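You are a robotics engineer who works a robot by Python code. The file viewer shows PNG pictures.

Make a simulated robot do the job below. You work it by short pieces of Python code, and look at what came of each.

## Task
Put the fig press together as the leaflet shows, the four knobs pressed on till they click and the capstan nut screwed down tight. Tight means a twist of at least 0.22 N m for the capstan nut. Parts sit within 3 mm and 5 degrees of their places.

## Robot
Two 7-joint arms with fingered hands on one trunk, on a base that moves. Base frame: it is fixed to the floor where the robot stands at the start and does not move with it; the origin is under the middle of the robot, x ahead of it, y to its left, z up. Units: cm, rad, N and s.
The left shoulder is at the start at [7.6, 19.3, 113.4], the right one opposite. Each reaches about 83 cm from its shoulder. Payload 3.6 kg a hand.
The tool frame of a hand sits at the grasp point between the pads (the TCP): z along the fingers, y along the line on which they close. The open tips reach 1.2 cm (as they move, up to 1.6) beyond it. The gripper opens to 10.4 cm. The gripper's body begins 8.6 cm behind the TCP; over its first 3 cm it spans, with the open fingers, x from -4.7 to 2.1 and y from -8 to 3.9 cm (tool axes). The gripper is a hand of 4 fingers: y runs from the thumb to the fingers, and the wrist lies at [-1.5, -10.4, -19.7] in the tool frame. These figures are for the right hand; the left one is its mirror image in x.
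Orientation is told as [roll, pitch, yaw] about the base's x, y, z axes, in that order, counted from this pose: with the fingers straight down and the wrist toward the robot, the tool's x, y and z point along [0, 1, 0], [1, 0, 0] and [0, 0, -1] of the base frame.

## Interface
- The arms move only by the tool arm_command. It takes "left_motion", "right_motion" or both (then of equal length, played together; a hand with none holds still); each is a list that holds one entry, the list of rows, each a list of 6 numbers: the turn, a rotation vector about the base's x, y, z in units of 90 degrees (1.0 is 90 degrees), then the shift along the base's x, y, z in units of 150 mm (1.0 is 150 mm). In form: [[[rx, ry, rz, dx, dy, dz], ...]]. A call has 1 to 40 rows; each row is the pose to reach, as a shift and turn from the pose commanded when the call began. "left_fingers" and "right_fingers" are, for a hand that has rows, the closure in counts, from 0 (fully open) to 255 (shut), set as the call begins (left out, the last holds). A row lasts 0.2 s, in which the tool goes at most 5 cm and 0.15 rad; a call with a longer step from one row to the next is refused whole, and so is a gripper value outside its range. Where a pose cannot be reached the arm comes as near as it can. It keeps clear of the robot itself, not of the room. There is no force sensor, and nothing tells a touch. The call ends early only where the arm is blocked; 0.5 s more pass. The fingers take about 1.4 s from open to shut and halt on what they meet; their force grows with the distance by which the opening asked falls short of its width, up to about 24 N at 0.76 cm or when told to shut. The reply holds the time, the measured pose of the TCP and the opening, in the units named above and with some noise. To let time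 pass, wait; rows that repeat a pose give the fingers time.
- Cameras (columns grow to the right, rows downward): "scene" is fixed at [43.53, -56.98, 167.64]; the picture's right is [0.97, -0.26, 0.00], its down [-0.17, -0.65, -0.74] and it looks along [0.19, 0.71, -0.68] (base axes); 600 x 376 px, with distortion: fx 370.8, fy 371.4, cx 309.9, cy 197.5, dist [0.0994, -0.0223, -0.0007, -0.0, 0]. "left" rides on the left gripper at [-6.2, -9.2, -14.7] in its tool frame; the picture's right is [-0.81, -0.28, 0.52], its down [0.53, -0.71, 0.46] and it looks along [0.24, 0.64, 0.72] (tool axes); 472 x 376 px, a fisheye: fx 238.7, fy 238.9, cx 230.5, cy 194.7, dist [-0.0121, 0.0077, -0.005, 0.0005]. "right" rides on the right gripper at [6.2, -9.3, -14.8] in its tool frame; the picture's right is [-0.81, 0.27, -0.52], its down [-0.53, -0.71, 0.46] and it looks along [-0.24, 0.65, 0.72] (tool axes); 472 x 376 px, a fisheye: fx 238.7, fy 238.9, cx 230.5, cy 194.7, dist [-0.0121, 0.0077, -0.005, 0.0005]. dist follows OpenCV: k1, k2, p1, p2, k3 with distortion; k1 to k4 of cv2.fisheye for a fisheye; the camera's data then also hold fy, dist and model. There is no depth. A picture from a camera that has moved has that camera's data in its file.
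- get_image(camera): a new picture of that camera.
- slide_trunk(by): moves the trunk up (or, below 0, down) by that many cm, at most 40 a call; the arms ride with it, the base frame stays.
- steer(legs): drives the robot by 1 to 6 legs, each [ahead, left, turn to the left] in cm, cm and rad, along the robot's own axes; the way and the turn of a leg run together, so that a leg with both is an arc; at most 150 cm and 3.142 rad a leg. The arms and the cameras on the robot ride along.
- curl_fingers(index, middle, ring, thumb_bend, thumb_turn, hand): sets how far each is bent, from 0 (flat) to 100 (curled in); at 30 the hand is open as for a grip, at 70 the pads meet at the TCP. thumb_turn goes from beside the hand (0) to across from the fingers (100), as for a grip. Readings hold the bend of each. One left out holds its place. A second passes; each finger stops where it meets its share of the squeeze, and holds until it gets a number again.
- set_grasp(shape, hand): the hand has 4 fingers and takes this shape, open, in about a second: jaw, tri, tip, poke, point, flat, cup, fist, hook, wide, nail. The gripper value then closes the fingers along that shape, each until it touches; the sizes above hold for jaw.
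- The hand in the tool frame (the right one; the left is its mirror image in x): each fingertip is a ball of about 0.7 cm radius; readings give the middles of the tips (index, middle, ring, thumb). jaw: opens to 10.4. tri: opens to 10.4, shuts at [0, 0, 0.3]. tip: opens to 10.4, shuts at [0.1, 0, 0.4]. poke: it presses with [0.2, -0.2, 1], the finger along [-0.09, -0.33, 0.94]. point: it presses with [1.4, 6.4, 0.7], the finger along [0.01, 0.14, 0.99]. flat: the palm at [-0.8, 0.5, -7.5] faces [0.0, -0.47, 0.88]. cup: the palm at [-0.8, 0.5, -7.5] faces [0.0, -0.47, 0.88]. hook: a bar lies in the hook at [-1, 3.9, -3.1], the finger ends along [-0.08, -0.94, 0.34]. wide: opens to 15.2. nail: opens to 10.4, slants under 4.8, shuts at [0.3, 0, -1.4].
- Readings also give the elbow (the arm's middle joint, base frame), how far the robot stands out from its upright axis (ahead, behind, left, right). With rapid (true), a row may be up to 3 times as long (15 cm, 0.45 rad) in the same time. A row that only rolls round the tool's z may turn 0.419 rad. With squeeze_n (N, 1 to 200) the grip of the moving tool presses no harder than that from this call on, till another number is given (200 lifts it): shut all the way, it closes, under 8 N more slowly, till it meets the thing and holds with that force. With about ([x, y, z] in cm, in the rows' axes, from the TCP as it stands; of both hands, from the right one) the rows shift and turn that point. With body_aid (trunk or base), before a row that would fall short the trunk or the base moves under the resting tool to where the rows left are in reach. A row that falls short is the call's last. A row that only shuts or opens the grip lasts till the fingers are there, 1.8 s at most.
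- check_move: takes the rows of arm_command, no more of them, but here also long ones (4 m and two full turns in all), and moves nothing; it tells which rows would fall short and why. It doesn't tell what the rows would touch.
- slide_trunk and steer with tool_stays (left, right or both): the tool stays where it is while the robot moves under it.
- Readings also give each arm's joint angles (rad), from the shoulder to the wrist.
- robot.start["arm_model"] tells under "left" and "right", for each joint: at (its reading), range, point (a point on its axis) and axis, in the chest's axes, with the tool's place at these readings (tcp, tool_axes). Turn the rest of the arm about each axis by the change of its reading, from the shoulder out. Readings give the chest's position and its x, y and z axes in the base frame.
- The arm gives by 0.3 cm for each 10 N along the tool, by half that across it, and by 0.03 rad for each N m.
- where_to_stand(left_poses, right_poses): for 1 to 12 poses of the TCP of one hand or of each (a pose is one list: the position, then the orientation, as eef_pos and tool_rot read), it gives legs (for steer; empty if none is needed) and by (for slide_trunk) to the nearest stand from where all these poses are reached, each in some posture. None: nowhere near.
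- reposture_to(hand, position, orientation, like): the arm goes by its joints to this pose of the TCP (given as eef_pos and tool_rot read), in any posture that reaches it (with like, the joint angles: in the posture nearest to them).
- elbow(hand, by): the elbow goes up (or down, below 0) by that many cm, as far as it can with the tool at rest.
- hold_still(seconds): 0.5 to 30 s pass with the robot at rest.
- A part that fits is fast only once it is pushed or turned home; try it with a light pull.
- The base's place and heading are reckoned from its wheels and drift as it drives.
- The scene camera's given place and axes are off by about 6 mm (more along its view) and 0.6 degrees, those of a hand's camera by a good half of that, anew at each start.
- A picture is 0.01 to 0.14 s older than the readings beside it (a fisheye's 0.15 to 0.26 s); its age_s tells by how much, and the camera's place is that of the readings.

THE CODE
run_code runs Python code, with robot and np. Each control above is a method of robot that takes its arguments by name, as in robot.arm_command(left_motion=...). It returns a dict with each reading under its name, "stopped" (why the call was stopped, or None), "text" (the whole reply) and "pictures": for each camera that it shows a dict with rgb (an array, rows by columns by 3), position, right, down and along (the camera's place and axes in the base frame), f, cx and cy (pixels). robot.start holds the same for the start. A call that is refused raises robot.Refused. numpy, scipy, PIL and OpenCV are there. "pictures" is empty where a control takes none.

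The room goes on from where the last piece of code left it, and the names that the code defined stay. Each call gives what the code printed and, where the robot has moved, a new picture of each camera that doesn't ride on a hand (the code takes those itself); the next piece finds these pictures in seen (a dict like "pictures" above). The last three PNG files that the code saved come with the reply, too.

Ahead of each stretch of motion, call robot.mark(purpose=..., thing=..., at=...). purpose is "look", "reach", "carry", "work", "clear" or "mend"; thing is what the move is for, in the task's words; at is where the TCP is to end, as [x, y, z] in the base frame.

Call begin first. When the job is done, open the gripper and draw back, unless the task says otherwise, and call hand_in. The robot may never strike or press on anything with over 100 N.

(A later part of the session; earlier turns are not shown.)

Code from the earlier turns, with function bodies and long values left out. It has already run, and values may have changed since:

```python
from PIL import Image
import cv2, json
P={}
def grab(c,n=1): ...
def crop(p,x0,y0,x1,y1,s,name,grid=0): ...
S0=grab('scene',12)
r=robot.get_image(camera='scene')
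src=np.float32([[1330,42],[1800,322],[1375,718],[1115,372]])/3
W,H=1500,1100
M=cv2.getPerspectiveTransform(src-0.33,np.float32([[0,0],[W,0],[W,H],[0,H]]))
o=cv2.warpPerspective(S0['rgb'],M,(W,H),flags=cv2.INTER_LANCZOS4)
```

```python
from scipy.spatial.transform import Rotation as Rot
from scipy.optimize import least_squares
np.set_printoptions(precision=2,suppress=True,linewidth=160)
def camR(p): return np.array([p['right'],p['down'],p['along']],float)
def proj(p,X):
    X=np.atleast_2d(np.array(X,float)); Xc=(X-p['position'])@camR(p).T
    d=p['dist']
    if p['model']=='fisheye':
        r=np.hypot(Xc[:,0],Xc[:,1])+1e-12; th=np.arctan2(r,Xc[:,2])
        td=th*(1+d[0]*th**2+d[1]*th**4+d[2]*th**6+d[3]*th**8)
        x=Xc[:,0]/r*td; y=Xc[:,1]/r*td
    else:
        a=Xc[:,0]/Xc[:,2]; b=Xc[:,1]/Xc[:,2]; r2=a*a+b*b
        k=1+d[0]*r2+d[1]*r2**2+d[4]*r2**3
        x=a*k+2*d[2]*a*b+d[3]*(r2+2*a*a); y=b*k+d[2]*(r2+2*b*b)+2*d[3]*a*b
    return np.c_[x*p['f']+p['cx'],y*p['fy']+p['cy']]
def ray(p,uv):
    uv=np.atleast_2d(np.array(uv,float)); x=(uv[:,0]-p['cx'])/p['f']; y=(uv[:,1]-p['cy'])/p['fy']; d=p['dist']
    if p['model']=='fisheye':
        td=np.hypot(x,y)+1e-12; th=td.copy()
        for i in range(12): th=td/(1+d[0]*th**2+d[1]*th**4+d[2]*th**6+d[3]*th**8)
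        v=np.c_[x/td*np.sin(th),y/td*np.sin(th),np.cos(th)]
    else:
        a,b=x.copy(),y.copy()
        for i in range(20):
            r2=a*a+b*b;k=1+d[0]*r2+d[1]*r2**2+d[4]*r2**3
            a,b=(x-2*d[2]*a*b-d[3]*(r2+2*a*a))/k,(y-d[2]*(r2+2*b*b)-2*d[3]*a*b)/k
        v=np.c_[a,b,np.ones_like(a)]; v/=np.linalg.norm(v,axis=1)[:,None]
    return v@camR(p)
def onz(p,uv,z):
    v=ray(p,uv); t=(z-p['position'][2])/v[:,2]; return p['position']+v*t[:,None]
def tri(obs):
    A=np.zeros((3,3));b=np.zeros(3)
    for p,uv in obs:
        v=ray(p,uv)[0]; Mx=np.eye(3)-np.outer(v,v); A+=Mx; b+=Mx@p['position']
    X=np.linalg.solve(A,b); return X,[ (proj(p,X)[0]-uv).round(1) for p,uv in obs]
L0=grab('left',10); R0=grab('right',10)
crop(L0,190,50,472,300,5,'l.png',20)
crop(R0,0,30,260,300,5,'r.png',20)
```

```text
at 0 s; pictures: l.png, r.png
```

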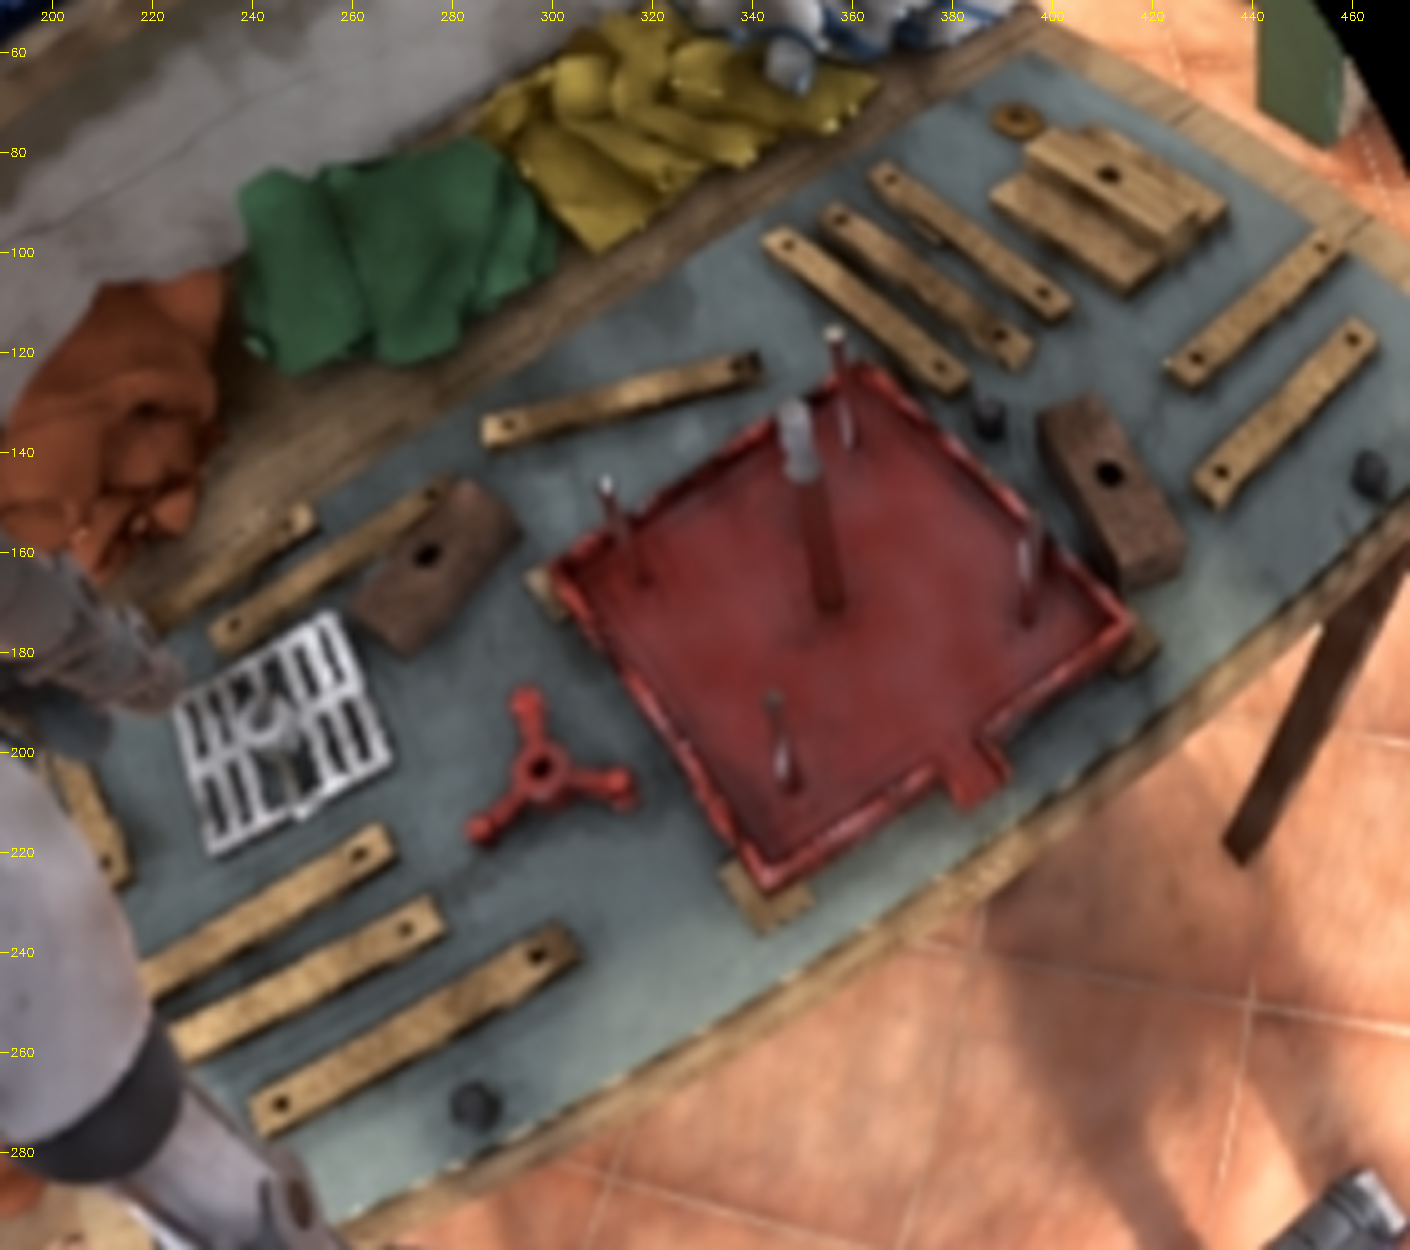

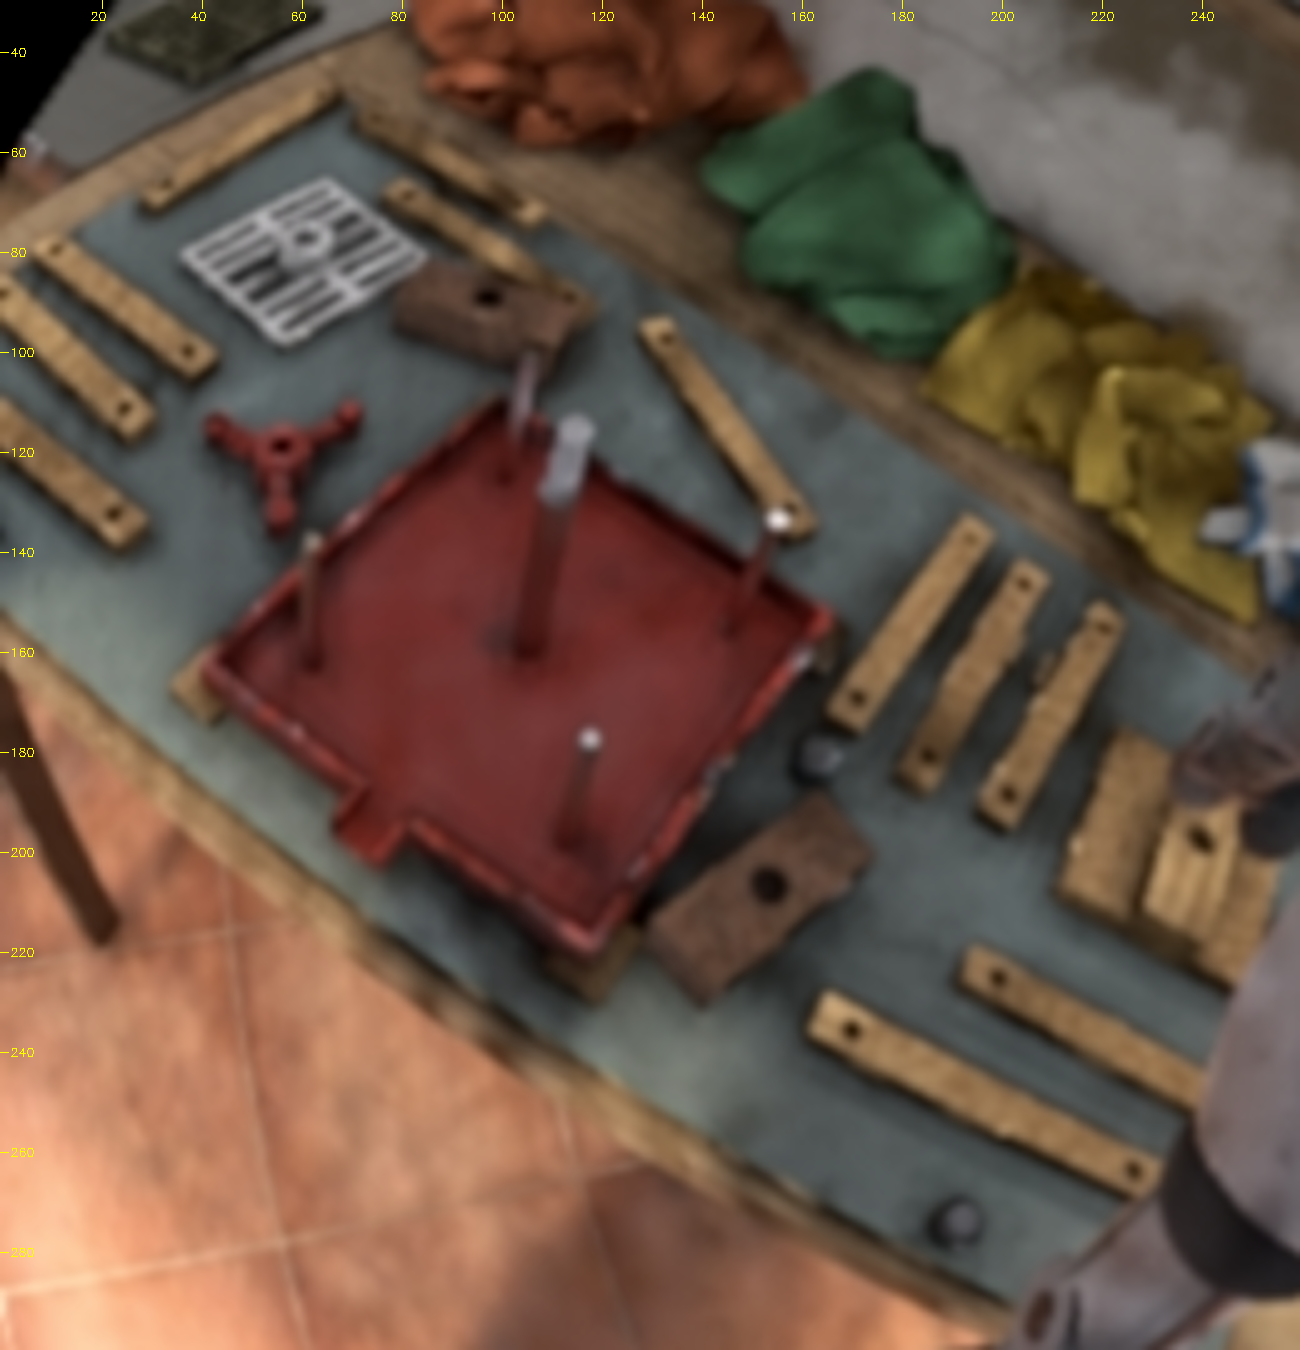

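```python
def cv(x0,y0,s): return lambda X,Y: np.array([x0+(X+0.5)/s-0.5,y0+(Y+0.5)/s-0.5])
cs,cl,cr=cv(205,130,6),cv(190,50,5),cv(0,30,5)
raw={'A1':((181,198),(281,1103),None),'A2':((215,336),(537,956),(114,513)),
'B1':((259,139),None,(2,293)),'B2':((282,272),(405,929),(124,409)),
'C1':((322,125),None,(56,249)),'C2':((360,253),(359,855),(189,351)),
'D1':((446,111),(106,861),(165,190)),'D2':((644,71),None,None),
'E1':((674,111),None,None),'E2':((738,241),(293,525),None),
'F1':(None,(234,626),(408,196)),'F2':((705,335),(431,494),(571,296)),
'G1':((758,397),(508,425),(667,339)),'G2':(None,(742,367),(792,510)),
'H1':((619,726),(940,369),(856,698)),'H2':((886,671),(789,246),(972,540)),
'I1':((629,798),(998,335),(929,756)),'I2':((902,733),(842,221),(1024,583)),
'J1':((671,867),(1044,293),(1008,794)),'J2':((955,811),(891,181),(1103,627)),
'K1':((343,913),(1221,472),(851,1030)),'K2':((419,1189),(1353,340),(1134,1170)),
'L1':((492,973),(1197,358),(998,977)),'L2':((581,1265),(1323,247),None),
'blk1':((606,305),(427,555),(489,297)),'blk2':((378,776),(1109,473),(770,885)),
'plate':((795,1004),(1109,175),(1201,838)),'nut':((357,349),(541,768),(281,445)),
'washer':((1042,1038),(1016,118),None),'grate':((514,202),None,(306,238)),
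'rNL':((240,384),(773,697),(314,541)),'rFL':((507,341),(605,484),None),'rFR':((566,519),(834,333),(777,519)),'rNR':((283,570),None,(590,738)),
'post':((391,367),(793,410),(576,430)),
'bNL':((257,492),(793,787),(312,665)),'bFL':((502,455),(643,580),(505,480)),'bFR':((567,632),(852,446),(731,630)),'bNR':((297,683),(1026,620),(568,843)),'bpost':((407,563),(830,603),(526,650)),
'kn1':((125,297),(476,1105),None),'kn2':((532,743),(988,419),(819,757)),'kn3':((250,1088),(1371,475),(955,1222)),'kn4':((324,1304),None,None),
'tNL':((183,455),(768,885),(207,668)),'tNR':((234,742),(1130,622),(592,945)),'tFR':((655,657),(868,368),(832,618)),'tFL':((556,388),(552,570),(505,402)),
'gr1':((419,173),None,(180,255)),'gr2':((588,157),None,(328,177)),'gr3':((617,262),(333,612),(428,258)),'gr4':((437,283),(391,763),(284,347)),
}
cams=[S0,L0,R0]; cvs=[cs,cl,cr]
obs0={k:[(i,cvs[i](*v[i])) for i in range(3) if v[i]] for k,v in raw.items()}
for k,o in obs0.items():
    if len(o)>1:
        X,e=tri([(cams[i],uv) for i,uv in o]); print(k,X,*e)
```

```text
A1 [45.85 59.17 82.97] [ 1.8 -1.9] [3.3 2.6]
A2 [46.48 45.6  82.64] [ 2.6 -1.9] [3.2 1.2] [-1.8  1.3]
B1 [50.55 60.64 85.24] [ 0.  -1.1] [0.3 1.5]
B2 [51.03 50.45 82.77] [ 2.2 -1.9] [3.1 1.1] [-1.6  1. ]
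C1 [54.61 61.14 85.24] [-0.  -1.1] [0.3 1.4]
C2 [55.84 50.92 82.88] [ 2.1 -1.9] [3.  0.6] [-1.9  0.9]
D1 [63.69 63.84 83.2 ] [ 1.6 -1.7] [3.  0.6] [-1.5  0.2]
E2 [78.16 46.45 82.53] [ 0.7 -1.5] [1.8 1. ]
F1 [75.82 53.   81.46] [-0.1 -0.2] [-0.1  0.2]
F2 [73.97 38.3  82.66] [ 1.7 -1.8] [ 2.3 -0. ] [-1.9  0.7]
G1 [75.35 32.21 82.57] [ 1.7 -1.4] [ 2.3 -0.3] [-2.2  0.3]
G2 [70.99 19.53 81.27] [-0.4 -0.7] [-0.5  0.6]
H1 [61.7  11.21 82.19] [ 2.2 -1.3] [ 2.3 -0.2] [-2.3  0.5]
H2 [75.46 11.06 82.32] [ 1.9 -1.1] [ 2.1 -0.6] [-2.5  0.1]
I1 [61.18  6.86 82.2 ] [ 2.7 -1.4] [ 2.9 -0. ] [-2.6  0.2]
I2 [74.88  7.2  82.29] [ 1.8 -1.3] [ 1.9 -0.5] [-2.2  0.4]
J1 [61.89  2.51 82.18] [ 2.2 -1.2] [ 2.2 -0.2] [-2.2  0.3]
J2 [75.67  2.16 82.18] [ 1.8 -1.1] [ 1.9 -0.7] [-2.4  0.2]
K1 [46.95  3.96 82.06] [ 2.8 -1.1] [2.6 0.3] [-2.2  0.3]
K2 [ 47.75 -10.01  82.04] [ 2.9 -1. ] [ 2.3 -0.2] [-2.4  0.3]
L1 [52.8  -0.84 82.11] [ 2.7 -1.3] [2.4 0. ] [-2.2  0.5]
L2 [ 53.22 -14.52  81.74] [ 2.  -1.4] [1.6 1.1]
blk1 [68.56 40.36 84.46] [ 1.8 -1.8] [ 2.6 -0. ] [-2.2  0.8]
blk2 [49.79  9.94 83.77] [ 2.9 -1.3] [2.9 0.4] [-2.4  0.5]
plate [64.71 -6.92 84.04] [ 2.3 -1.3] [ 2.1 -0.5] [-2.4  0.3]
nut [54.09 41.24 83.63] [ 2.3 -2. ] [3.1 0.8] [-1.8  1.2]
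washer [75.24 -9.23 80.9 ] [ 1.4 -1.5] [1.4 0.9]
grate [64.71 50.41 85.06] [ 0.1 -1.1] [0.2 1.4]
rNL [47.03 31.84 90.42] [ 2.9 -1.6] [3.6 0.7] [-2.8  1.1]
rFL [60.7  32.04 90.16] [ 1.1 -1.5] [2.2 1.5]
rFR [60.89 18.13 90.22] [ 2.3 -1.6] [ 2.7 -0.2] [-2.6  0.8]
rNR [46.57 17.38 91.18] [ 0.9 -1.4] [-0.   2.7]
post [53.91 24.98 95.81] [ 2.4 -1.4] [3.4 0.2] [-2.9  0.5]
bNL [46.95 32.05 82.32] [ 2.6 -1.4] [2.9 1.1] [-1.8  0.7]
bFL [60.62 31.8  82.45] [ 2.7 -2.4] [3.4 0.8] [-2.1  1.2]
bFR [60.94 18.16 81.98] [ 2.7 -1.7] [ 2.8 -0.3] [-2.9  0.9]
bNR [47.11 18.07 82.13] [ 3.1 -1.3] [3.2 0.6] [-2.5  0.7]
bpost [53.89 25.07 81.96] [ 2.6 -1.5] [3.1 0.6] [-2.2  0.5]
kn1 [41.58 51.07 82.19] [ 2.1 -1.7] [3.3 2.9]
kn2 [57.51 11.31 82.09] [ 2.8 -1.3] [ 2.8 -0.6] [-3.4  0.7]
kn3 [41.75 -3.43 81.63] [ 3.1 -1. ] [ 2.3 -0.1] [-2.4  0.7]
tNL [43.51 35.43 82.91] [ 2.8 -1.5] [3.  1.2] [-1.9  1.2]
tNR [43.6  14.58 82.89] [ 3.2 -1.6] [2.7 0.9] [-1.8  1.3]
tFR [64.33 14.44 82.82] [ 1.8 -1. ] [ 1.7 -1.1] [-2.8  0.9]
tFL [64.34 35.31 83.02] [ 2.  -1.2] [ 2.6 -0.4] [-2.7  0.4]
gr1 [59.79 55.9  84.16] [ 0.  -0.9] [0.2 1.2]
gr2 [70.5  55.02 84.1 ] [ 0.  -1.1] [0.2 1.3]
gr3 [70.73 46.67 82.43] [ 1.4 -1.9] [2.2 0.3] [-1.3  0.9]
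gr4 [59.9  47.56 82.29] [ 2.1 -1.8] [3.  0.4] [-2.   0.8]
at 0 s; pictures: none, as the robot has not moved
```

```python
def adj(p,d):
    q=dict(p); Rm=Rot.from_rotvec(d[3:]).as_matrix(); q['position']=p['position']+d[:3]
    for k in('right','down','along'): q[k]=Rm@p[k]
    return q
keys=[k for k,o in obs0.items() if len(o)>1]
X0=np.array([tri([(cams[i],uv) for i,uv in obs0[k]])[0] for k in keys])
slatk=[k for k in keys if len(k)==2]
def res(x):
    cc=[adj(cams[i],x[6*i:6*i+6]) for i in range(3)]; z0,Ls=x[18:20]; X=dict(zip(keys,x[20:].reshape(-1,3)))
    r=[x[0:3]/0.5,x[3:6]/0.008,x[6:9]/0.25,x[9:12]/0.005,x[12:15]/0.25,x[15:18]/0.005]
    for k in keys:
        w=0.35 if (k in slatk or k in('blk1','blk2','plate','nut')) else 0.9
        for i,uv in obs0[k]: r.append((proj(cc[i],X[k])[0]-uv)/w)
    r.append([(X[k][2]-z0)/0.03 for k in slatk])
    r.append([(np.linalg.norm(X[s+'1']-X[s+'2'])-Ls)/0.03 for s in 'ABCFGHIJKL'])
    return np.concatenate(r)
s=least_squares(res,np.r_[np.zeros(18),82,13.8,X0.ravel()],loss='soft_l1')
print(s.cost,len(s.fun)-len(s.x)); print(s.x[:18].reshape(3,6)*[1,1,1,57.3,57.3,57.3],s.x[18:20])
C=np.linalg.inv(s.jac.T@s.jac); print('sd',np.sqrt(np.diag(C))[:23])
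XW=dict(zip(keys,s.x[20:].reshape(-1,3))); cc0=[adj(cams[i],s.x[6*i:6*i+6]) for i in range(3)]
for k,o in obs0.items():
    if k not in XW: XW[k]=onz(cc0[0],o[0][1],s.x[18])[0]
    print(k,XW[k])
print('shelf L corner',tri([(cc0[0],np.array([945,163])/3),(cc0[1],np.array([322,422])/3)]))
print('shelf R corner',tri([(cc0[0],np.array([1388,778])/3),(cc0[2],np.array([1105,395])/3)]))
print('mat corners',onz(cc0[0],[cs(75,157),cs(265,1450),cs(1243,1180)],81))
```

```text
22.4682337675442 149
[[ 0.14 -0.17 -0.03  0.23 -0.36 -0.64]
 [-0.3  -0.16  0.27 -0.33 -0.3  -0.05]
 [ 0.21  0.24 -0.25 -0.06 -0.23  0.02]] [82.42 13.95]
sd [0.38 0.49 0.4  0.   0.   0.   0.31 0.29 0.31 0.   0.   0.   0.28 0.26 0.3  0.   0.   0.   0.46 0.1  0.37 0.43 0.46]
A1 [47.13 59.64 82.42]
A2 [47.34 45.69 82.42]
B1 [52.74 64.66 82.42]
B2 [52.01 50.72 82.42]
C1 [57.04 65.23 82.42]
C2 [56.95 51.27 82.42]
D1 [65.19 64.73 82.42]
D2 [79.23 65.89 82.42]
E1 [79.87 60.81 82.42]
E2 [79.7  46.34 82.42]
F1 [75.17 52.33 82.42]
F2 [75.18 38.37 82.42]
G1 [76.43 32.11 82.42]
G2 [70.4  19.51 82.42]
H1 [62.35 11.01 82.42]
H2 [76.3  10.8  82.42]
I1 [61.77  6.62 82.42]
I2 [75.72  6.94 82.42]
J1 [62.49  2.3  82.42]
J2 [76.43  1.86 82.41]
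K1 [47.47  3.85 82.42]
K2 [ 48.22 -10.08  82.42]
L1 [53.33 -0.98 82.42]
L2 [ 53.77 -14.93  82.42]
blk1 [69.73 40.48 84.16]
blk2 [50.36  9.79 84.04]
plate [65.29 -7.16 84.32]
nut [55.01 41.31 83.46]
washer [75.87 -9.89 81.6 ]
grate [67.06 52.85 83.2 ]
rNL [47.77 31.78 90.39]
rFL [61.8 31.7 90.2]
rFR [61.64 17.97 90.3 ]
rNR [47.74 18.03 90.4 ]
post [54.65 24.85 95.81]
bNL [47.65 31.95 82.39]
bFL [61.55 31.78 82.42]
bFR [61.72 17.99 82.06]
bNR [47.74 17.92 82.35]
bpost [54.63 24.94 82.02]
kn1 [42.64 51.1  82.08]
kn2 [58.17 11.13 82.29]
kn3 [42.25 -3.46 82.06]
kn4 [ 43.74 -13.7   82.42]
tNL [44.22 35.36 82.97]
tNR [44.16 14.49 83.26]
tFR [65.08 14.23 82.98]
tFL [65.37 35.31 82.79]
gr1 [62.16 58.98 81.89]
gr2 [73.12 57.68 82.19]
gr3 [72.01 46.89 82.05]
gr4 [61.04 47.82 81.88]
shelf L corner (array([ 82.08,  72.95, 114.35]), [array([-0. ,  0.3]), array([-0.4, -0.2])])
shelf R corner (array([ 81.71, -23.48, 114.44]), [array([ 0.4, -1. ]), array([-0.1,  0.8])])
mat corners [[ 41.07  67.81  81.  ]
 [ 40.72 -17.85  81.  ]
 [ 81.38 -17.79  81.  ]]
at 0 s; pictures: none, as the robot has not moved
```

```python
R_home=np.array([[0,1,0],[1,0,0],[0,0,-1]],float).T
def toolR(rpy): return Rot.from_euler('xyz',rpy).as_matrix()@R_home
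def torpy(Rm): return Rot.from_matrix(Rm@R_home.T).as_euler('xyz')
st=robot.start
def overlay(p,box,s,pts,name,lines=[]):
    x0,y0,x1,y1=box
    im=cv2.resize(p['rgb'][y0:y1,x0:x1],None,fx=s,fy=s,interpolation=cv2.INTER_CUBIC).copy()
    f=lambda uv:tuple(np.round((uv-[x0,y0]+0.5)*s-0.5).astype(int).tolist())
    for L in lines:
        uv=proj(p,L)
        for a,b in zip(uv[:-1],uv[1:]): cv2.line(im,f(a),f(b),(0,255,255),1,cv2.LINE_AA)
    for X,t in pts:
        c=f(proj(p,X)[0]); cv2.circle(im,c,2,(0,255,0),-1)
        if t: cv2.putText(im,t,(c[0]+4,c[1]-4),0,0.4,(255,255,0),1)
    Image.fromarray(im).save(name)
Rl=toolR(st['left_tool_rot']); pl=np.array(st['left_eef_pos'])
pts=[(pl+Rl@[0,y,z],f'{y},{z}' if (y%4==0 and z%4==0) else '') for y in range(-16,10,2) for z in range(-24,4,2)]
overlay(cc0[0],(80,0,225,120),10,pts,'hand.png')
crop(S0,80,0,225,120,10,'hand2.png')
```

```text
at 0 s; pictures: hand.png, hand2.png
```

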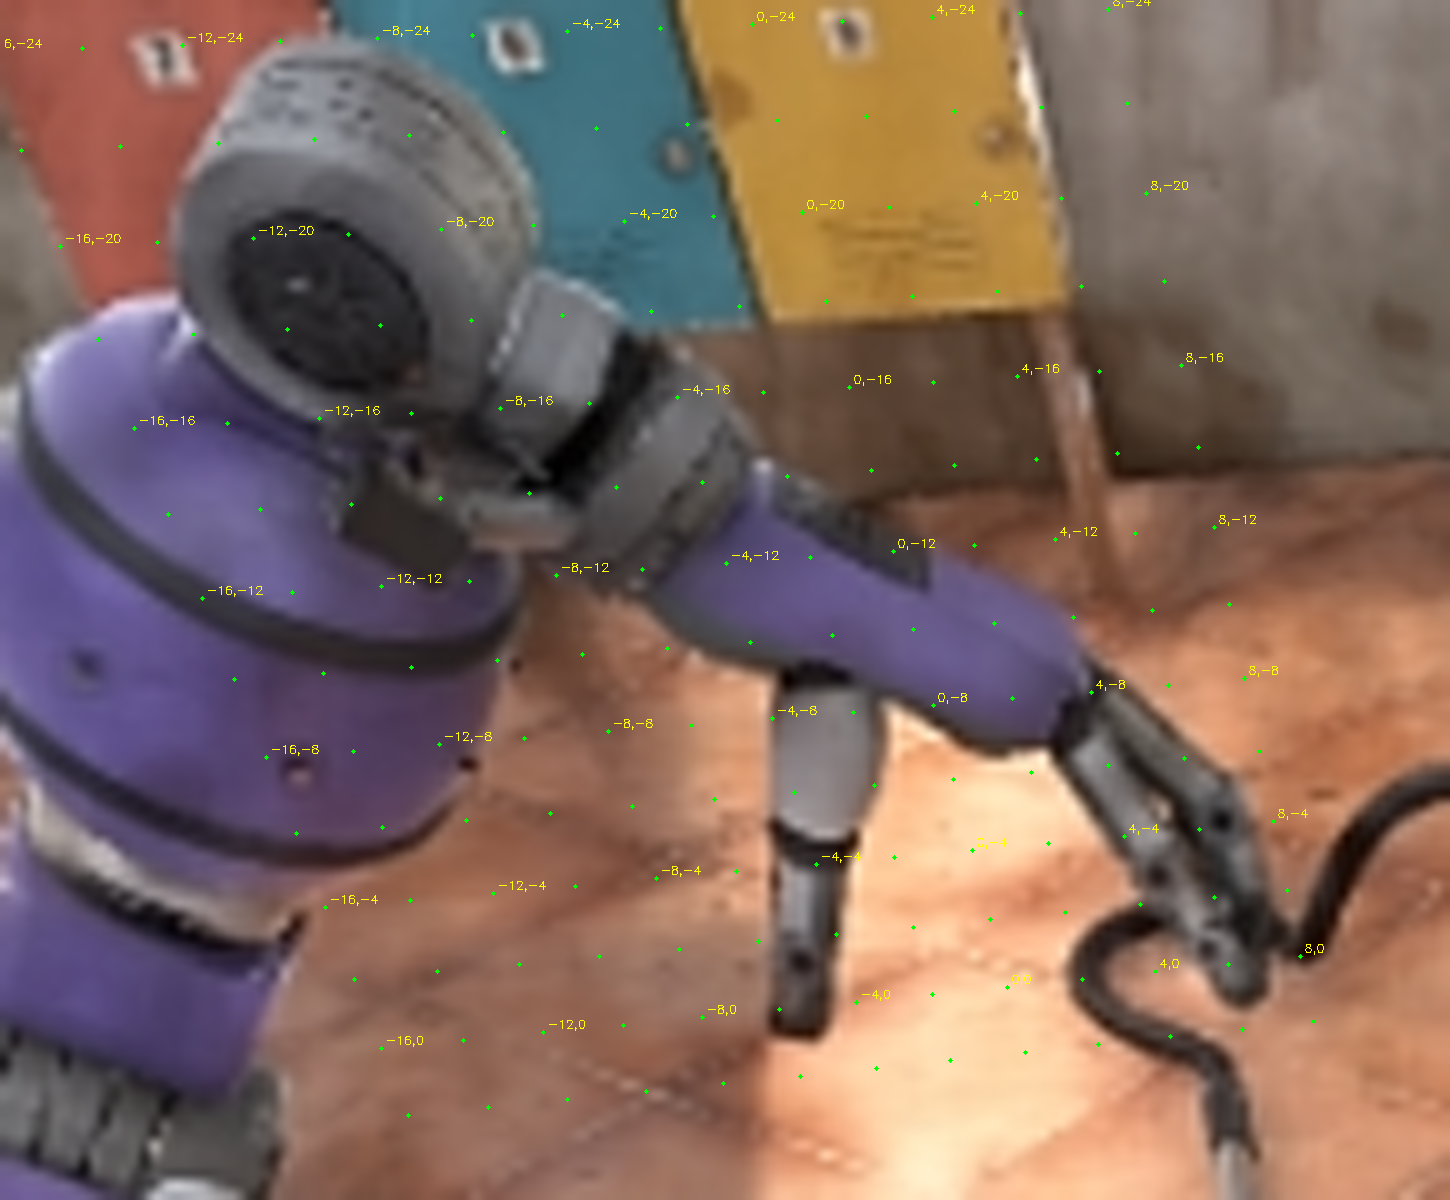

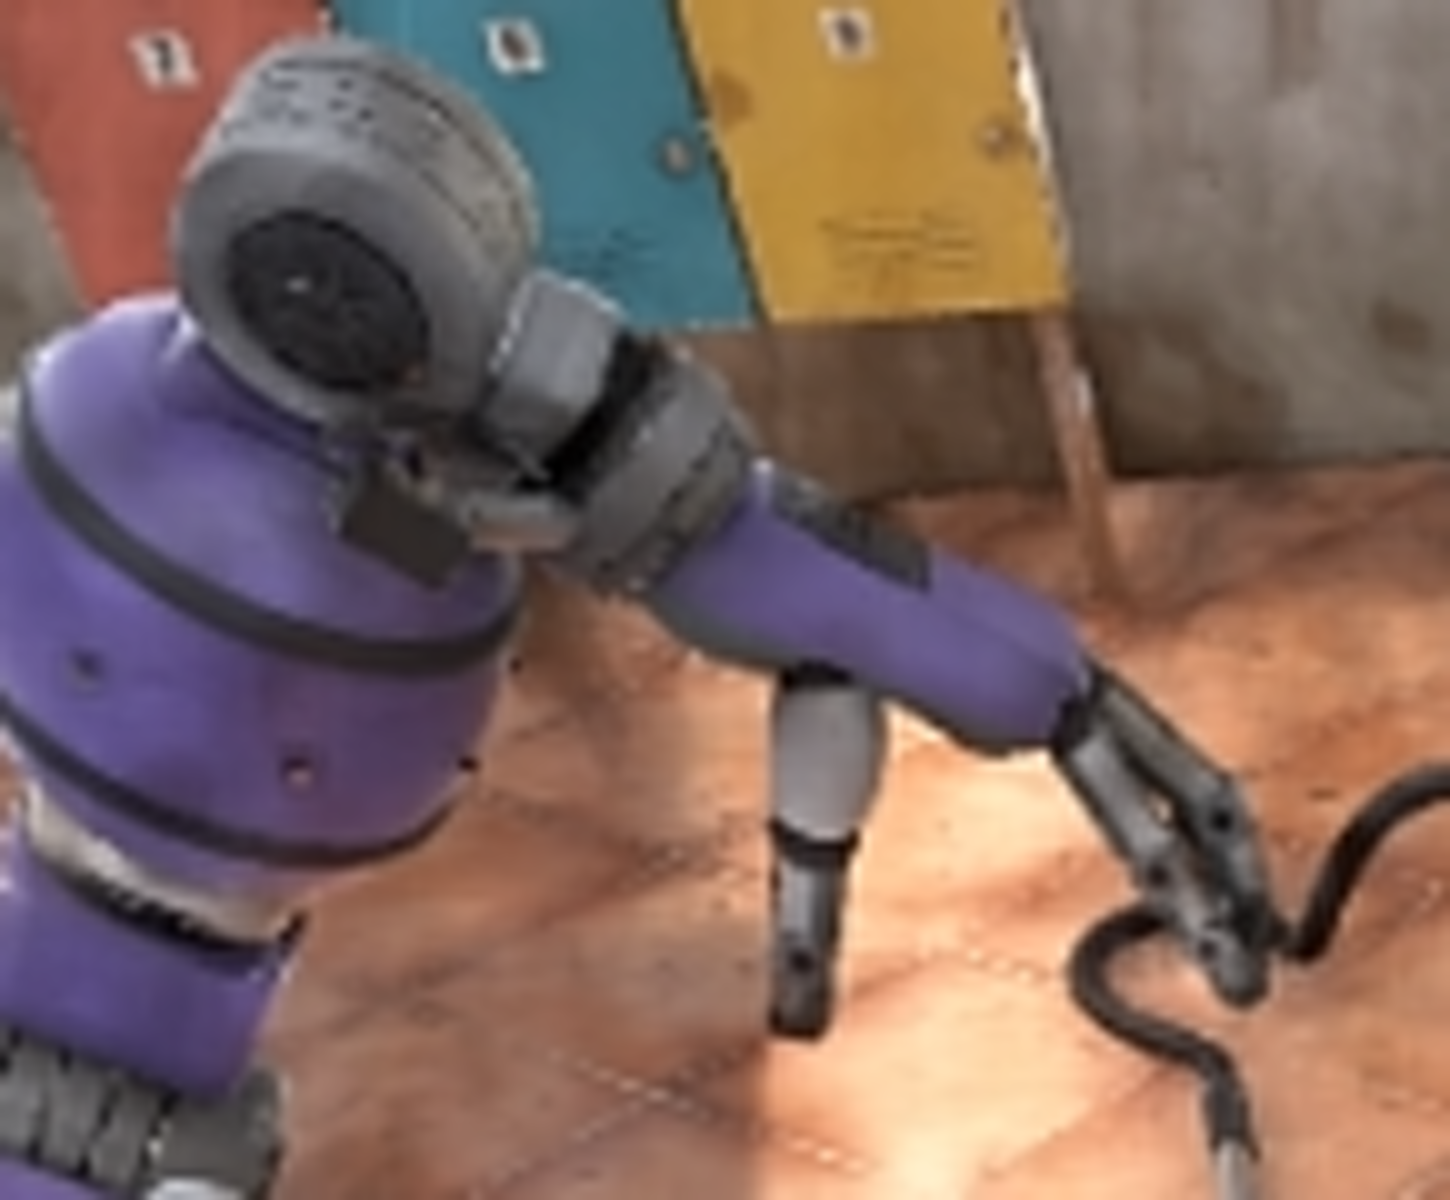

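```python
AM=st['arm_model']
def fk(h,q):
    m=AM[h]; Rm=np.eye(3); t=np.zeros(3); pts=[]; axs=[]
    for i in range(7):
        p=np.array(m['point'][i]); a=np.array(m['axis'][i]); a=a/np.linalg.norm(a)
        pts.append(Rm@p+t); axs.append(Rm@a)
        Ri=Rot.from_rotvec(a*(q[i]-m['at'][i])).as_matrix()
        t=t+Rm@(p-Ri@p); Rm=Rm@Ri
    return Rm@np.array(m['tcp'])+t, Rm@np.array(m['tool_axes']).T, np.array(pts), np.array(axs)
hp=np.pi/2
LP=[[79.8,53.5,82.5,0,0,0],[72.2,65.3,82.5,0,0,-hp],[47.2,52.7,82.5,0,0,0],[42.6,51,82.5,0,0,0],[54.7,31.9,83,0,0,-hp],[54.7,31.9,95,0,0,-hp],[47.7,24.9,83,0,0,0],[61.7,24.9,83,0,0,0],[54.7,24.9,100,0,0,0],[73.4,25.8,82.5,0,0,-0.45]]
RP=[[75.9,-9.9,82,0,0,0],[43.7,-13.7,82.5,0,0,0],[69.3,10.9,82.5,0,0,hp],[69.4,2,82.5,0,0,hp],[54.7,17.9,83,0,0,hp],[54.7,17.9,95,0,0,hp],[47.7,24.9,83,0,0,0],[61.7,24.9,83,0,0,0],[54.7,24.9,100,0,0,0],[65.3,-7.2,84,0,0,hp],[47.7,31.9,91,0,0,0.5]]
r=robot.where_to_stand(left_poses=LP,right_poses=RP); print(r)
r=robot.where_to_stand(left_poses=LP+[[61.7,24.9,83,0,0,np.pi]],right_poses=RP); print(r)
r=robot.where_to_stand(left_poses=LP,right_poses=RP+[[61.7,24.9,83,0,0,np.pi]]); print(r)
import inspect
print([a for a in dir(robot) if not a.startswith('_')])
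```

```text
{'stopped': None, 'text': 'legs: None\nby: None', 'legs': None, 'by': None, 'pictures': {}}
{'stopped': None, 'text': 'legs: None\nby: None', 'legs': None, 'by': None, 'pictures': {}}
{'stopped': None, 'text': 'legs: None\nby: None', 'legs': None, 'by': None, 'pictures': {}}
['Refused', 'start']
at 0 s; pictures: scene
```

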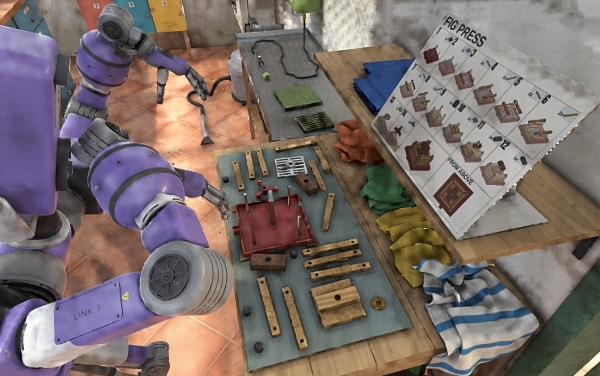

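```python
def fkq(h,q):
    m=AM[h]; Rm=np.eye(3); t=np.zeros(3); pts=np.zeros((7,3)); axs=np.zeros((7,3))
    for i in range(7):
        p=m['P'][i]; a=m['A'][i]; pts[i]=Rm@p+t; axs[i]=Rm@a
        d=q[i]-m['at'][i]; K=m['K'][i]; Ri=np.eye(3)+np.sin(d)*K+(1-np.cos(d))*m['K2'][i]
        t=t+Rm@(p-Ri@p); Rm=Rm@Ri
    return Rm@m['T']+t, Rm@m['TA'], pts, axs
for h in AM:
    m=AM[h]; m['P']=np.array(m['point']); A=np.array(m['axis']); m['A']=A/np.linalg.norm(A,axis=1)[:,None]
    m['K']=[np.array([[0,-a[2],a[1]],[a[2],0,-a[0]],[-a[1],a[0],0]]) for a in m['A']]; m['K2']=[K@K for K in m['K']]
    m['T']=np.array(m['tcp']); m['TA']=Rot.from_matrix(np.array(m['tool_axes']).T).as_matrix(); m['lo'],m['hi']=np.array(m['range']).T
def ik(h,pos,Rm,chest,CA,q0,it=60,mar=0.05):
    m=AM[h]; p=CA@(np.array(pos)-chest); Rt=CA@Rm; q=np.array(q0,float)
    for k in range(it):
        t,Rc,pts,axs=fkq(h,q); E=Rt@Rc.T
        e=np.r_[p-t,20*cv2.Rodrigues(E)[0].ravel()]
        n=np.linalg.norm(e)
        if n<0.02: break
        if n>15: e*=15/n
        J=np.vstack([np.cross(axs,t-pts).T,20*axs.T])
        dq=J.T@np.linalg.solve(J@J.T+2*np.eye(6),e)
        blk=((q<=m['lo']+mar+1e-6)&(dq<0))|((q>=m['hi']-mar-1e-6)&(dq>0))
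        if blk.any():
            J[:,blk]=0; dq=J.T@np.linalg.solve(J@J.T+2*np.eye(6),e)
        q=np.clip(q+dq,m['lo']+mar,m['hi']-mar)
    return q,n,pts@CA+chest
rng=np.random.default_rng(0)
def sols(h,pose,chest,CA,n=14):
    out=[]
    for i in range(n):
        m=AM[h]; q,e,pts=ik(h,pose[:3],toolR(pose[3:]),chest,CA,rng.uniform(m['lo'],m['hi']))
        if e<0.05: out.append((min((q-m['lo']).min(),(m['hi']-q).min()),q,pts[3]))
    return sorted(out,key=lambda a:-a[0])
CA0=np.array(st['chest axes']); ch0=np.array(st['chest position'])
for dx in (8,14,20):
    ch=ch0+[dx,25,0]; print('dx',dx)
    for h,PP in(('left',LP+[[61.7,24.9,83,0,0,np.pi]]),('right',RP+[[61.7,24.9,83,0,0,np.pi]])):
        for p in PP:
            o=sols(h,p,ch,CA0)
            print(' ',h,np.array(p),len(o),*( (round(o[0][0],2),o[0][1],o[0][2]) if o else ()))
```

```text
dx 8
  left [79.8 53.5 82.5  0.   0.   0. ] 8 0.26 [ 1.8   0.65 -1.35  0.96 -2.03  0.85 -2.74] [ 41.25  60.79 106.  ]
  left [72.2  65.3  82.5   0.    0.   -1.57] 0
  left [47.2 52.7 82.5  0.   0.   0. ] 10 0.06 [-0.16  1.85  0.08  2.45 -2.73  0.86 -1.56] [ 23.49  74.23 118.37]
  left [42.6 51.  82.5  0.   0.   0. ] 0
  left [54.7  31.9  83.    0.    0.   -1.57] 9 0.68 [ 1.34  0.67 -0.88  1.8   1.45 -1.33 -0.72] [35.65 61.91 96.95]
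  left [54.7  31.9  95.    0.    0.   -1.57] 9 0.46 [ 1.96  0.82 -1.35  1.86 -1.28  1.16  2.55] [ 38.86  65.19 110.81]
  left [47.7 24.9 83.   0.   0.   0. ] 5 0.22 [ 1.79  0.43 -1.71  2.3   0.56 -1.76  1.83] [ 43.72  54.59 104.01]
  left [61.7 24.9 83.   0.   0.   0. ] 9 0.68 [ 2.05  0.39 -1.85  1.83  0.77 -1.29  1.66] [ 45.5   53.54 110.97]
  left [ 54.7  24.9 100.    0.    0.    0. ] 4 0.39 [ 2.31  0.45 -1.56  2.13 -2.    1.62 -1.48] [ 44.34  55.35 119.59]
  left [73.4  25.8  82.5   0.    0.   -0.45] 3 0.15 [ 1.49  0.23 -0.88  1.27 -2.5   1.19 -2.85] [42.06 49.1  97.25]
  left [61.7  24.9  83.    0.    0.    3.14] 0
  right [75.9 -9.9 82.   0.   0.   0. ] 10 0.26 [ 2.15 -0.14  2.1   1.12  1.98  0.83  1.83] [ 46.94   7.6  113.33]
  right [ 43.7 -13.7  82.5   0.    0.    0. ] 10 0.2 [-0.82  1.19  0.97  2.31  0.87 -0.77  0.61] [  6.75 -24.05 109.78]
  right [69.3  10.9  82.5   0.    0.    1.57] 5 0.69 [ 1.76  0.51 -1.22  0.91 -1.29  1.32  1.83] [ 42.91  -6.98 104.68]
  right [69.4   2.   82.5   0.    0.    1.57] 5 0.7 [ 1.93  0.6  -1.65  0.73 -0.87  1.31  1.54] [ 42.64  -9.39 108.52]
  right [54.7  17.9  83.    0.    0.    1.57] 8 0.63 [ 1.94  0.81 -1.7   1.8  -1.3   0.84  2.37] [ 38.92 -14.82 109.3 ]
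  right [54.7  17.9  95.    0.    0.    1.57] 7 0.65 [ 2.26  0.83 -1.73  1.86  2.05 -0.97 -0.69] [ 38.55 -15.42 116.49]
  right [47.7 24.9 83.   0.   0.   0. ] 7 0.21 [ 2.39  0.19 -2.24  2.3   0.79 -1.33  2.34] [ 46.01   2.16 120.34]
  right [61.7 24.9 83.   0.   0.   0. ] 4 0.49 [ 1.67  0.42 -1.4   1.83  0.55 -1.52  1.35] [ 42.75  -4.23 101.27]
  right [ 54.7  24.9 100.    0.    0.    0. ] 5 0.38 [ 2.56  0.44 -1.82  2.13  1.25 -1.39  1.75] [ 42.39  -4.83 125.89]
  right [65.3  -7.2  84.    0.    0.    1.57] 7 0.46 [ 2.03  0.82 -1.82  0.85  2.4  -1.35 -1.72] [ 38.85 -15.15 110.88]
  right [47.7 31.9 91.   0.   0.   0.5] 3 0.25 [ 2.46  0.27 -1.98  2.26 -2.21  1.12 -1.42] [ 44.95  -0.04 122.95]
  right [61.7  24.9  83.    0.    0.    3.14] 0
dx 14
  left [79.8 53.5 82.5  0.   0.   0. ] 11 0.62 [ 1.98  0.87 -1.74  1.37 -2.04  0.77 -2.38] [ 43.85  66.17 110.14]
  left [72.2  65.3  82.5   0.    0.   -1.57] 0
  left [47.2 52.7 82.5  0.   0.   0. ] 0
  left [42.6 51.  82.5  0.   0.   0. ] 0
  left [54.7  31.9  83.    0.    0.   -1.57] 7 0.46 [ 1.32  0.81 -0.97  2.05  1.44 -1.22 -0.57] [39.2  65.34 98.23]
  left [54.7  31.9  95.    0.    0.   -1.57] 10 0.4 [ 1.56  0.8  -0.86  2.11  1.64 -1.41 -0.39] [ 42.66  65.07 102.98]
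  left [47.7 24.9 83.   0.   0.   0. ] 8 0.07 [ 2.06  0.26 -2.01  2.45  0.69 -1.74  2.27] [ 52.43  49.68 110.84]
  left [61.7 24.9 83.   0.   0.   0. ] 8 0.44 [ 2.05  0.41 -1.88  2.05 -2.42  1.42 -1.33] [ 51.3   54.16 110.93]
  left [ 54.7  24.9 100.    0.    0.    0. ] 2 0.14 [ 2.17  0.41 -1.39  2.32  1.13 -1.87  1.78] [ 51.27  54.23 115.98]
  left [73.4  25.8  82.5   0.    0.   -0.45] 8 0.86 [ 1.95  0.48 -1.71  1.59  0.92 -0.91  0.91] [ 50.3   56.03 108.5 ]
  left [61.7  24.9  83.    0.    0.    3.14] 5 0.24 [ 1.97  0.08 -1.72  0.98 -1.09  1.76  0.91] [ 52.65  43.94 108.79]
  right [75.9 -9.9 82.   0.   0.   0. ] 8 0.85 [ 1.19  0.82 -0.48  1.47  0.79 -1.16  0.26] [ 37.25 -16.08  97.27]
  right [ 43.7 -13.7  82.5   0.    0.    0. ] 13 0.08 [-0.81  0.92  0.97  2.43 -2.22  0.8  -2.75] [  5.39 -20.46 108.04]
  right [69.3  10.9  82.5   0.    0.    1.57] 10 0.84 [ 1.86  0.75 -1.54  1.34  2.02 -1.08 -1.17] [ 45.84 -13.24 107.48]
  right [69.4   2.   82.5   0.    0.    1.57] 8 0.71 [ 2.04  0.85 -1.85  1.23 -0.81  1.09  1.67] [ 44.35 -15.73 111.17]
  right [54.7  17.9  83.    0.    0.    1.57] 8 0.46 [ 1.75  0.92 -1.51  2.05  1.61 -0.9  -0.56] [ 41.62 -17.3  106.26]
  right [54.7  17.9  95.    0.    0.    1.57] 9 0.4 [ 1.91  0.93 -1.29  2.12  1.79 -1.14 -0.44] [ 42.34 -17.53 110.09]
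  right [47.7 24.9 83.   0.   0.   0. ] 4 0.06 [ 2.58 -0.11 -2.36  2.45  0.84 -1.25  2.76] [ 49.9   11.35 125.82]
  right [61.7 24.9 83.   0.   0.   0. ] 7 0.39 [ 1.71  0.46 -1.52  2.05  0.55 -1.62  1.54] [ 48.69  -5.43 102.21]
  right [ 54.7  24.9 100.    0.    0.    0. ] 5 0.12 [ 2.15  0.42 -1.36  2.32  1.11 -1.89  1.77] [ 51.27  -4.33 115.26]
  right [65.3  -7.2  84.    0.    0.    1.57] 9 0.56 [ 2.04  1.07 -1.8   1.27  2.3  -1.23 -1.59] [ 39.07 -20.22 111.63]
  right [47.7 31.9 91.   0.   0.   0.5] 5 0.09 [ 2.38  0.22 -1.88  2.42  0.9  -1.33  1.87] [ 51.77   1.6  121.05]
  right [61.7  24.9  83.    0.    0.    3.14] 2 0.3 [ 2.03  0.07 -1.86  0.99 -0.97  1.7   0.87] [ 52.85   6.24 110.45]
dx 20
  left [79.8 53.5 82.5  0.   0.   0. ] 9 0.84 [ 1.45  0.98 -1.02  1.68  0.83 -1.06  0.7 ] [ 43.94  68.86 102.79]
  left [72.2  65.3  82.5   0.    0.   -1.57] 8 0.37 [ 1.56  0.95 -0.91  0.87  1.84 -1.63 -1.73] [ 45.84  68.24 104.6 ]
  left [47.2 52.7 82.5  0.   0.   0. ] 0
  left [42.6 51.  82.5  0.   0.   0. ] 0
  left [54.7  31.9  83.    0.    0.   -1.57] 8 0.24 [ 0.85  0.59 -0.47  2.28  1.21 -1.61 -0.57] [38.42 60.51 88.88]
  left [54.7  31.9  95.    0.    0.   -1.57] 8 0.16 [-0.21  2.36  0.66  2.35  2.32 -0.45 -0.72] [ 45.25  64.91 129.18]
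  left [47.7 24.9 83.   0.   0.   0. ] 0
  left [61.7 24.9 83.   0.   0.   0. ] 5 0.27 [ 2.3   0.26 -2.16  2.24  0.78 -1.36  2.2 ] [ 58.14  50.03 117.95]
  left [ 54.7  24.9 100.    0.    0.    0. ] 0
  left [73.4  25.8  82.5   0.    0.   -0.45] 6 0.6 [ 1.3   0.41 -0.93  1.86  0.54 -1.4   0.58] [49.43 54.7  93.44]
  left [61.7  24.9  83.    0.    0.    3.14] 5 0.5 [ 2.12  0.18 -1.95  1.36 -0.89  1.51  1.04] [ 58.87  47.1  112.75]
  right [75.9 -9.9 82.   0.   0.   0. ] 14 0.61 [ 0.87  0.64 -0.01  1.74  0.61 -1.4   0.11] [ 38.73 -12.73  90.7 ]
  right [ 43.7 -13.7  82.5   0.    0.    0. ] 0
  right [69.3  10.9  82.5   0.    0.    1.57] 8 0.86 [ 1.79  0.91 -1.49  1.66  1.9  -1.02 -1.01] [ 48.21 -17.   107.03]
  right [69.4   2.   82.5   0.    0.    1.57] 9 0.81 [ 1.81  1.05 -1.52  1.56  2.05 -1.1  -1.27] [ 45.   -19.83 108.37]
  right [54.7  17.9  83.    0.    0.    1.57] 7 0.24 [ 0.86  0.61 -0.48  2.28  1.22 -1.59 -0.57] [ 38.44 -11.04  89.3 ]
  right [54.7  17.9  95.    0.    0.    1.57] 9 0.16 [-0.37  2.24  0.86  2.35 -1.06  0.59  2.62] [ 45.38 -17.38 124.94]
  right [47.7 24.9 83.   0.   0.   0. ] 0
  right [61.7 24.9 83.   0.   0.   0. ] 5 0.27 [ 1.87  0.44 -1.75  2.24 -2.54  1.66 -1.31] [ 56.18  -4.93 106.07]
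  right [ 54.7  24.9 100.    0.    0.    0. ] 0
  right [65.3  -7.2  84.    0.    0.    1.57] 7 0.33 [-0.83  1.91  0.98  1.57 -0.78  1.08  1.56] [ 40.44 -22.82 114.53]
  right [47.7 31.9 91.   0.   0.   0.5] 0
  right [61.7  24.9  83.    0.    0.    3.14] 1 0.11 [ 1.71  0.21 -1.33  1.37  1.76 -1.9  -1.92] [ 56.62   1.95 102.11]
at 0 s; pictures: none, as the robot has not moved
```

```python
print('leg L',tri([(cc0[2],np.array([62,652])/3),(cc0[1],np.array([898,925])/3)]))
print('leg R',tri([(cc0[2],np.array([490,933])/3),(cc0[1],np.array([1316,660])/3)]))
for z in (0,10,20):
    print(z,'wheel R',onz(cc0[0],np.array([[505,1030],[505,1120]])/3,z),onz(cc0[1],np.array([[1400,860],[1280,940]])/3,z))
print('table edge',onz(cc0[0],[cs(57,122),cs(240,1440)],81))
LP=[[79.8,53.5,82.5,0,0,0],[72.2,65.3,82.5,0,0,hp],[47.2,52.7,82.5,0,0,0],[42.6,51,82.5,0,0,-hp],[54.7,31.9,83,0,0,-hp],[54.7,31.9,95,0,0,-hp],[47.7,24.9,83,0,0,0],[47.7,24.9,93,0,0,0],[61.7,24.9,83,0,0,0],[54.7,24.9,100,0,0,0]]
RP=[[75.9,-9.9,82,0,0,0],[43.7,-13.7,82.5,0,0,0],[69.3,10.9,82.5,0,0,hp],[69.4,2,82.5,0,0,hp],[54.7,17.9,83,0,0,hp],[54.7,17.9,95,0,0,hp],[47.7,24.9,83,0,0,0],[47.7,24.9,93,0,0,0],[61.7,24.9,83,0,0,0],[54.7,24.9,100,0,0,0],[47.8,-3,82.5,0,0,0]]
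print(robot.where_to_stand(left_poses=LP,right_poses=RP)['text'])
print(robot.where_to_stand(left_poses=LP)['text'])
print(robot.where_to_stand(right_poses=RP)['text'])
print(robot.where_to_stand(right_poses=RP+[[61.7,24.9,83,0,0,np.pi]])['text'])
print(robot.where_to_stand(left_poses=LP[:1]+LP[2:6]+LP[8:],right_poses=RP)['text'])
for dx,dy in((6,28),(9,28),(9,32),(12,32)):
    ch=ch0+[dx,dy,0]; print('dx',dx,dy)
    for h,PP in(('left',LP+[[72.2,65.3,82.5,0,0,-hp],[61.7,24.9,83,0,0,np.pi],[47.2,52.7,82.5,0,0,np.pi]]),('right',RP+[[61.7,24.9,83,0,0,np.pi],[61.7,24.9,93,0,0,np.pi]])):
        print(' ',h,[ (lambda o:round(float(o[0][0]),2) if o else None)(sols(h,p,ch,CA0,12)) for p in PP])
```

```text
leg L (array([45.73, 69.62,  2.35]), [array([ 0.5, -0.9]), array([0.5, 0.8])])
leg R (array([ 44.7 , -20.53,   3.39]), [array([-0. , -0.1]), array([0.1, 0. ])])
0 wheel R [[ 4.42 41.67  0.  ]
 [ 4.68 27.88  0.  ]] [[  5.21 -14.88   0.  ]
 [  8.14  11.48   0.  ]]
10 wheel R [[ 6.76 35.77 10.  ]
 [ 7.01 22.8  10.  ]] [[  6.75 -10.7   10.  ]
 [  9.46  13.66  10.  ]]
20 wheel R [[ 9.1  29.88 20.  ]
 [ 9.33 17.73 20.  ]] [[ 8.29 -6.52 20.  ]
 [10.78 15.83 20.  ]]
table edge [[ 40.3   72.09  81.  ]
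 [ 39.86 -17.23  81.  ]]
legs: [[15.0, 22.5, 0.0]]
by: 10.0
legs: [[22.5, 45.0, 0.0]]
by: 10.0
legs: [[22.5, 22.5, 0.0]]
by: 10.0
legs: [[22.5, 22.5, 0.0]]
by: 10.0
legs: [[15.0, 22.5, 0.0]]
by: 10.0
dx 6 28
  left [0.79, 0.37, 0.09, 0.43, 0.76, 0.76, 0.1, 0.28, 0.5, 0.28, None, None, 0.14]
  right [0.84, 0.33, 0.6, None, 0.81, 0.17, 0.21, 0.1, 0.63, 0.33, 0.19, None, None]
dx 9 28
  left [0.88, 0.52, None, 0.33, 0.68, 0.44, 0.07, 0.19, 0.62, 0.07, None, None, 0.38]
  right [1.07, 0.26, 0.2, 0.63, 0.64, 0.61, 0.12, None, 0.47, 0.29, 0.1, 0.12, 0.05]
dx 9 32
  left [0.5, 0.28, None, 0.27, 0.71, 0.65, 0.22, 0.31, 0.46, None, None, None, 0.19]
  right [0.94, 0.39, 0.52, 0.33, 0.69, 0.62, 0.05, None, 0.46, 0.23, 0.19, 0.26, 0.05]
dx 12 32
  left [0.78, 0.39, None, 0.17, 0.59, 0.52, 0.31, 0.23, 0.57, 0.41, None, None, 0.34]
  right [1.09, 0.34, 0.62, 0.35, 0.56, 0.49, None, None, 0.42, 0.12, 0.11, 0.25, 0.13]
at 0 s; pictures: scene
```

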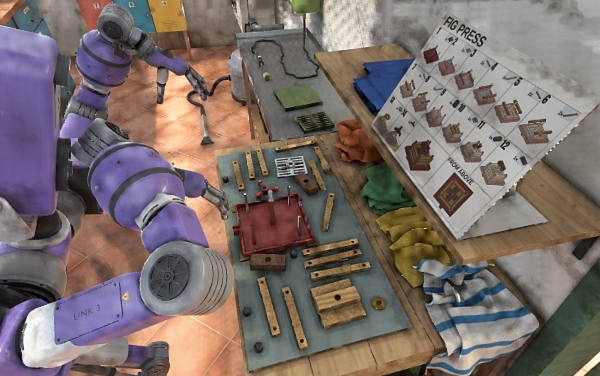

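```python
robot.mark(purpose="reach",thing="drain grate",at=[34.9,46.5,126.7])
r=robot.slide_trunk(by=10); print(r['text']); S=r
L1=grab('left',6); R1=grab('right',6)
```

```text
time_s: 1.8
left_eef_pos: [35.02, 46.63, 126.64]
left_tool_rot: [-0.001, 0.003, -0.001]
left_width: 10.37
left_shape: jaw
left_bend: [30.0, 30.0, 30.0, 30.0, 97.0]
left_fingertips: [[-0.59, 5.78, 0.32], [1.07, 5.93, 0.44], [2.86, 6.0, 0.04], [0.02, -5.91, 0.19]]
left_joint angles: [0.606, 1.471, 0.696, 1.82, 1.552, -1.871, 0.194]
left_elbow: [7.48, 50.41, 123.19]
right_eef_pos: [35.36, 3.15, 121.97]
right_tool_rot: [-0.002, 0.002, 0.0]
right_width: 10.35
right_shape: jaw
right_bend: [30.0, 30.0, 30.0, 30.0, 97.0]
right_fingertips: [[0.63, 5.8, 0.3], [-1.03, 5.89, 0.42], [-2.85, 5.98, -0.03], [-0.02, -5.9, 0.2]]
right_joint angles: [2.293, 0.276, -1.215, 2.136, -1.672, 1.95, -1.351]
right_elbow: [33.52, -24.99, 135.39]
trunk travel left (down, up): [-46.8, 6.9]
robot x, y, heading: [0.28, 0.03, 0.001]
stands out: [43.0, 26.0, 57.6, 32.0]
chest position: [3.28, -0.01, 124.51]
chest axes: [[0.9326, 0.0, -0.3609], [0.0, 1.0, -0.0001], [0.3609, 0.0001, 0.9326]]
at 2 s; pictures: scene
```

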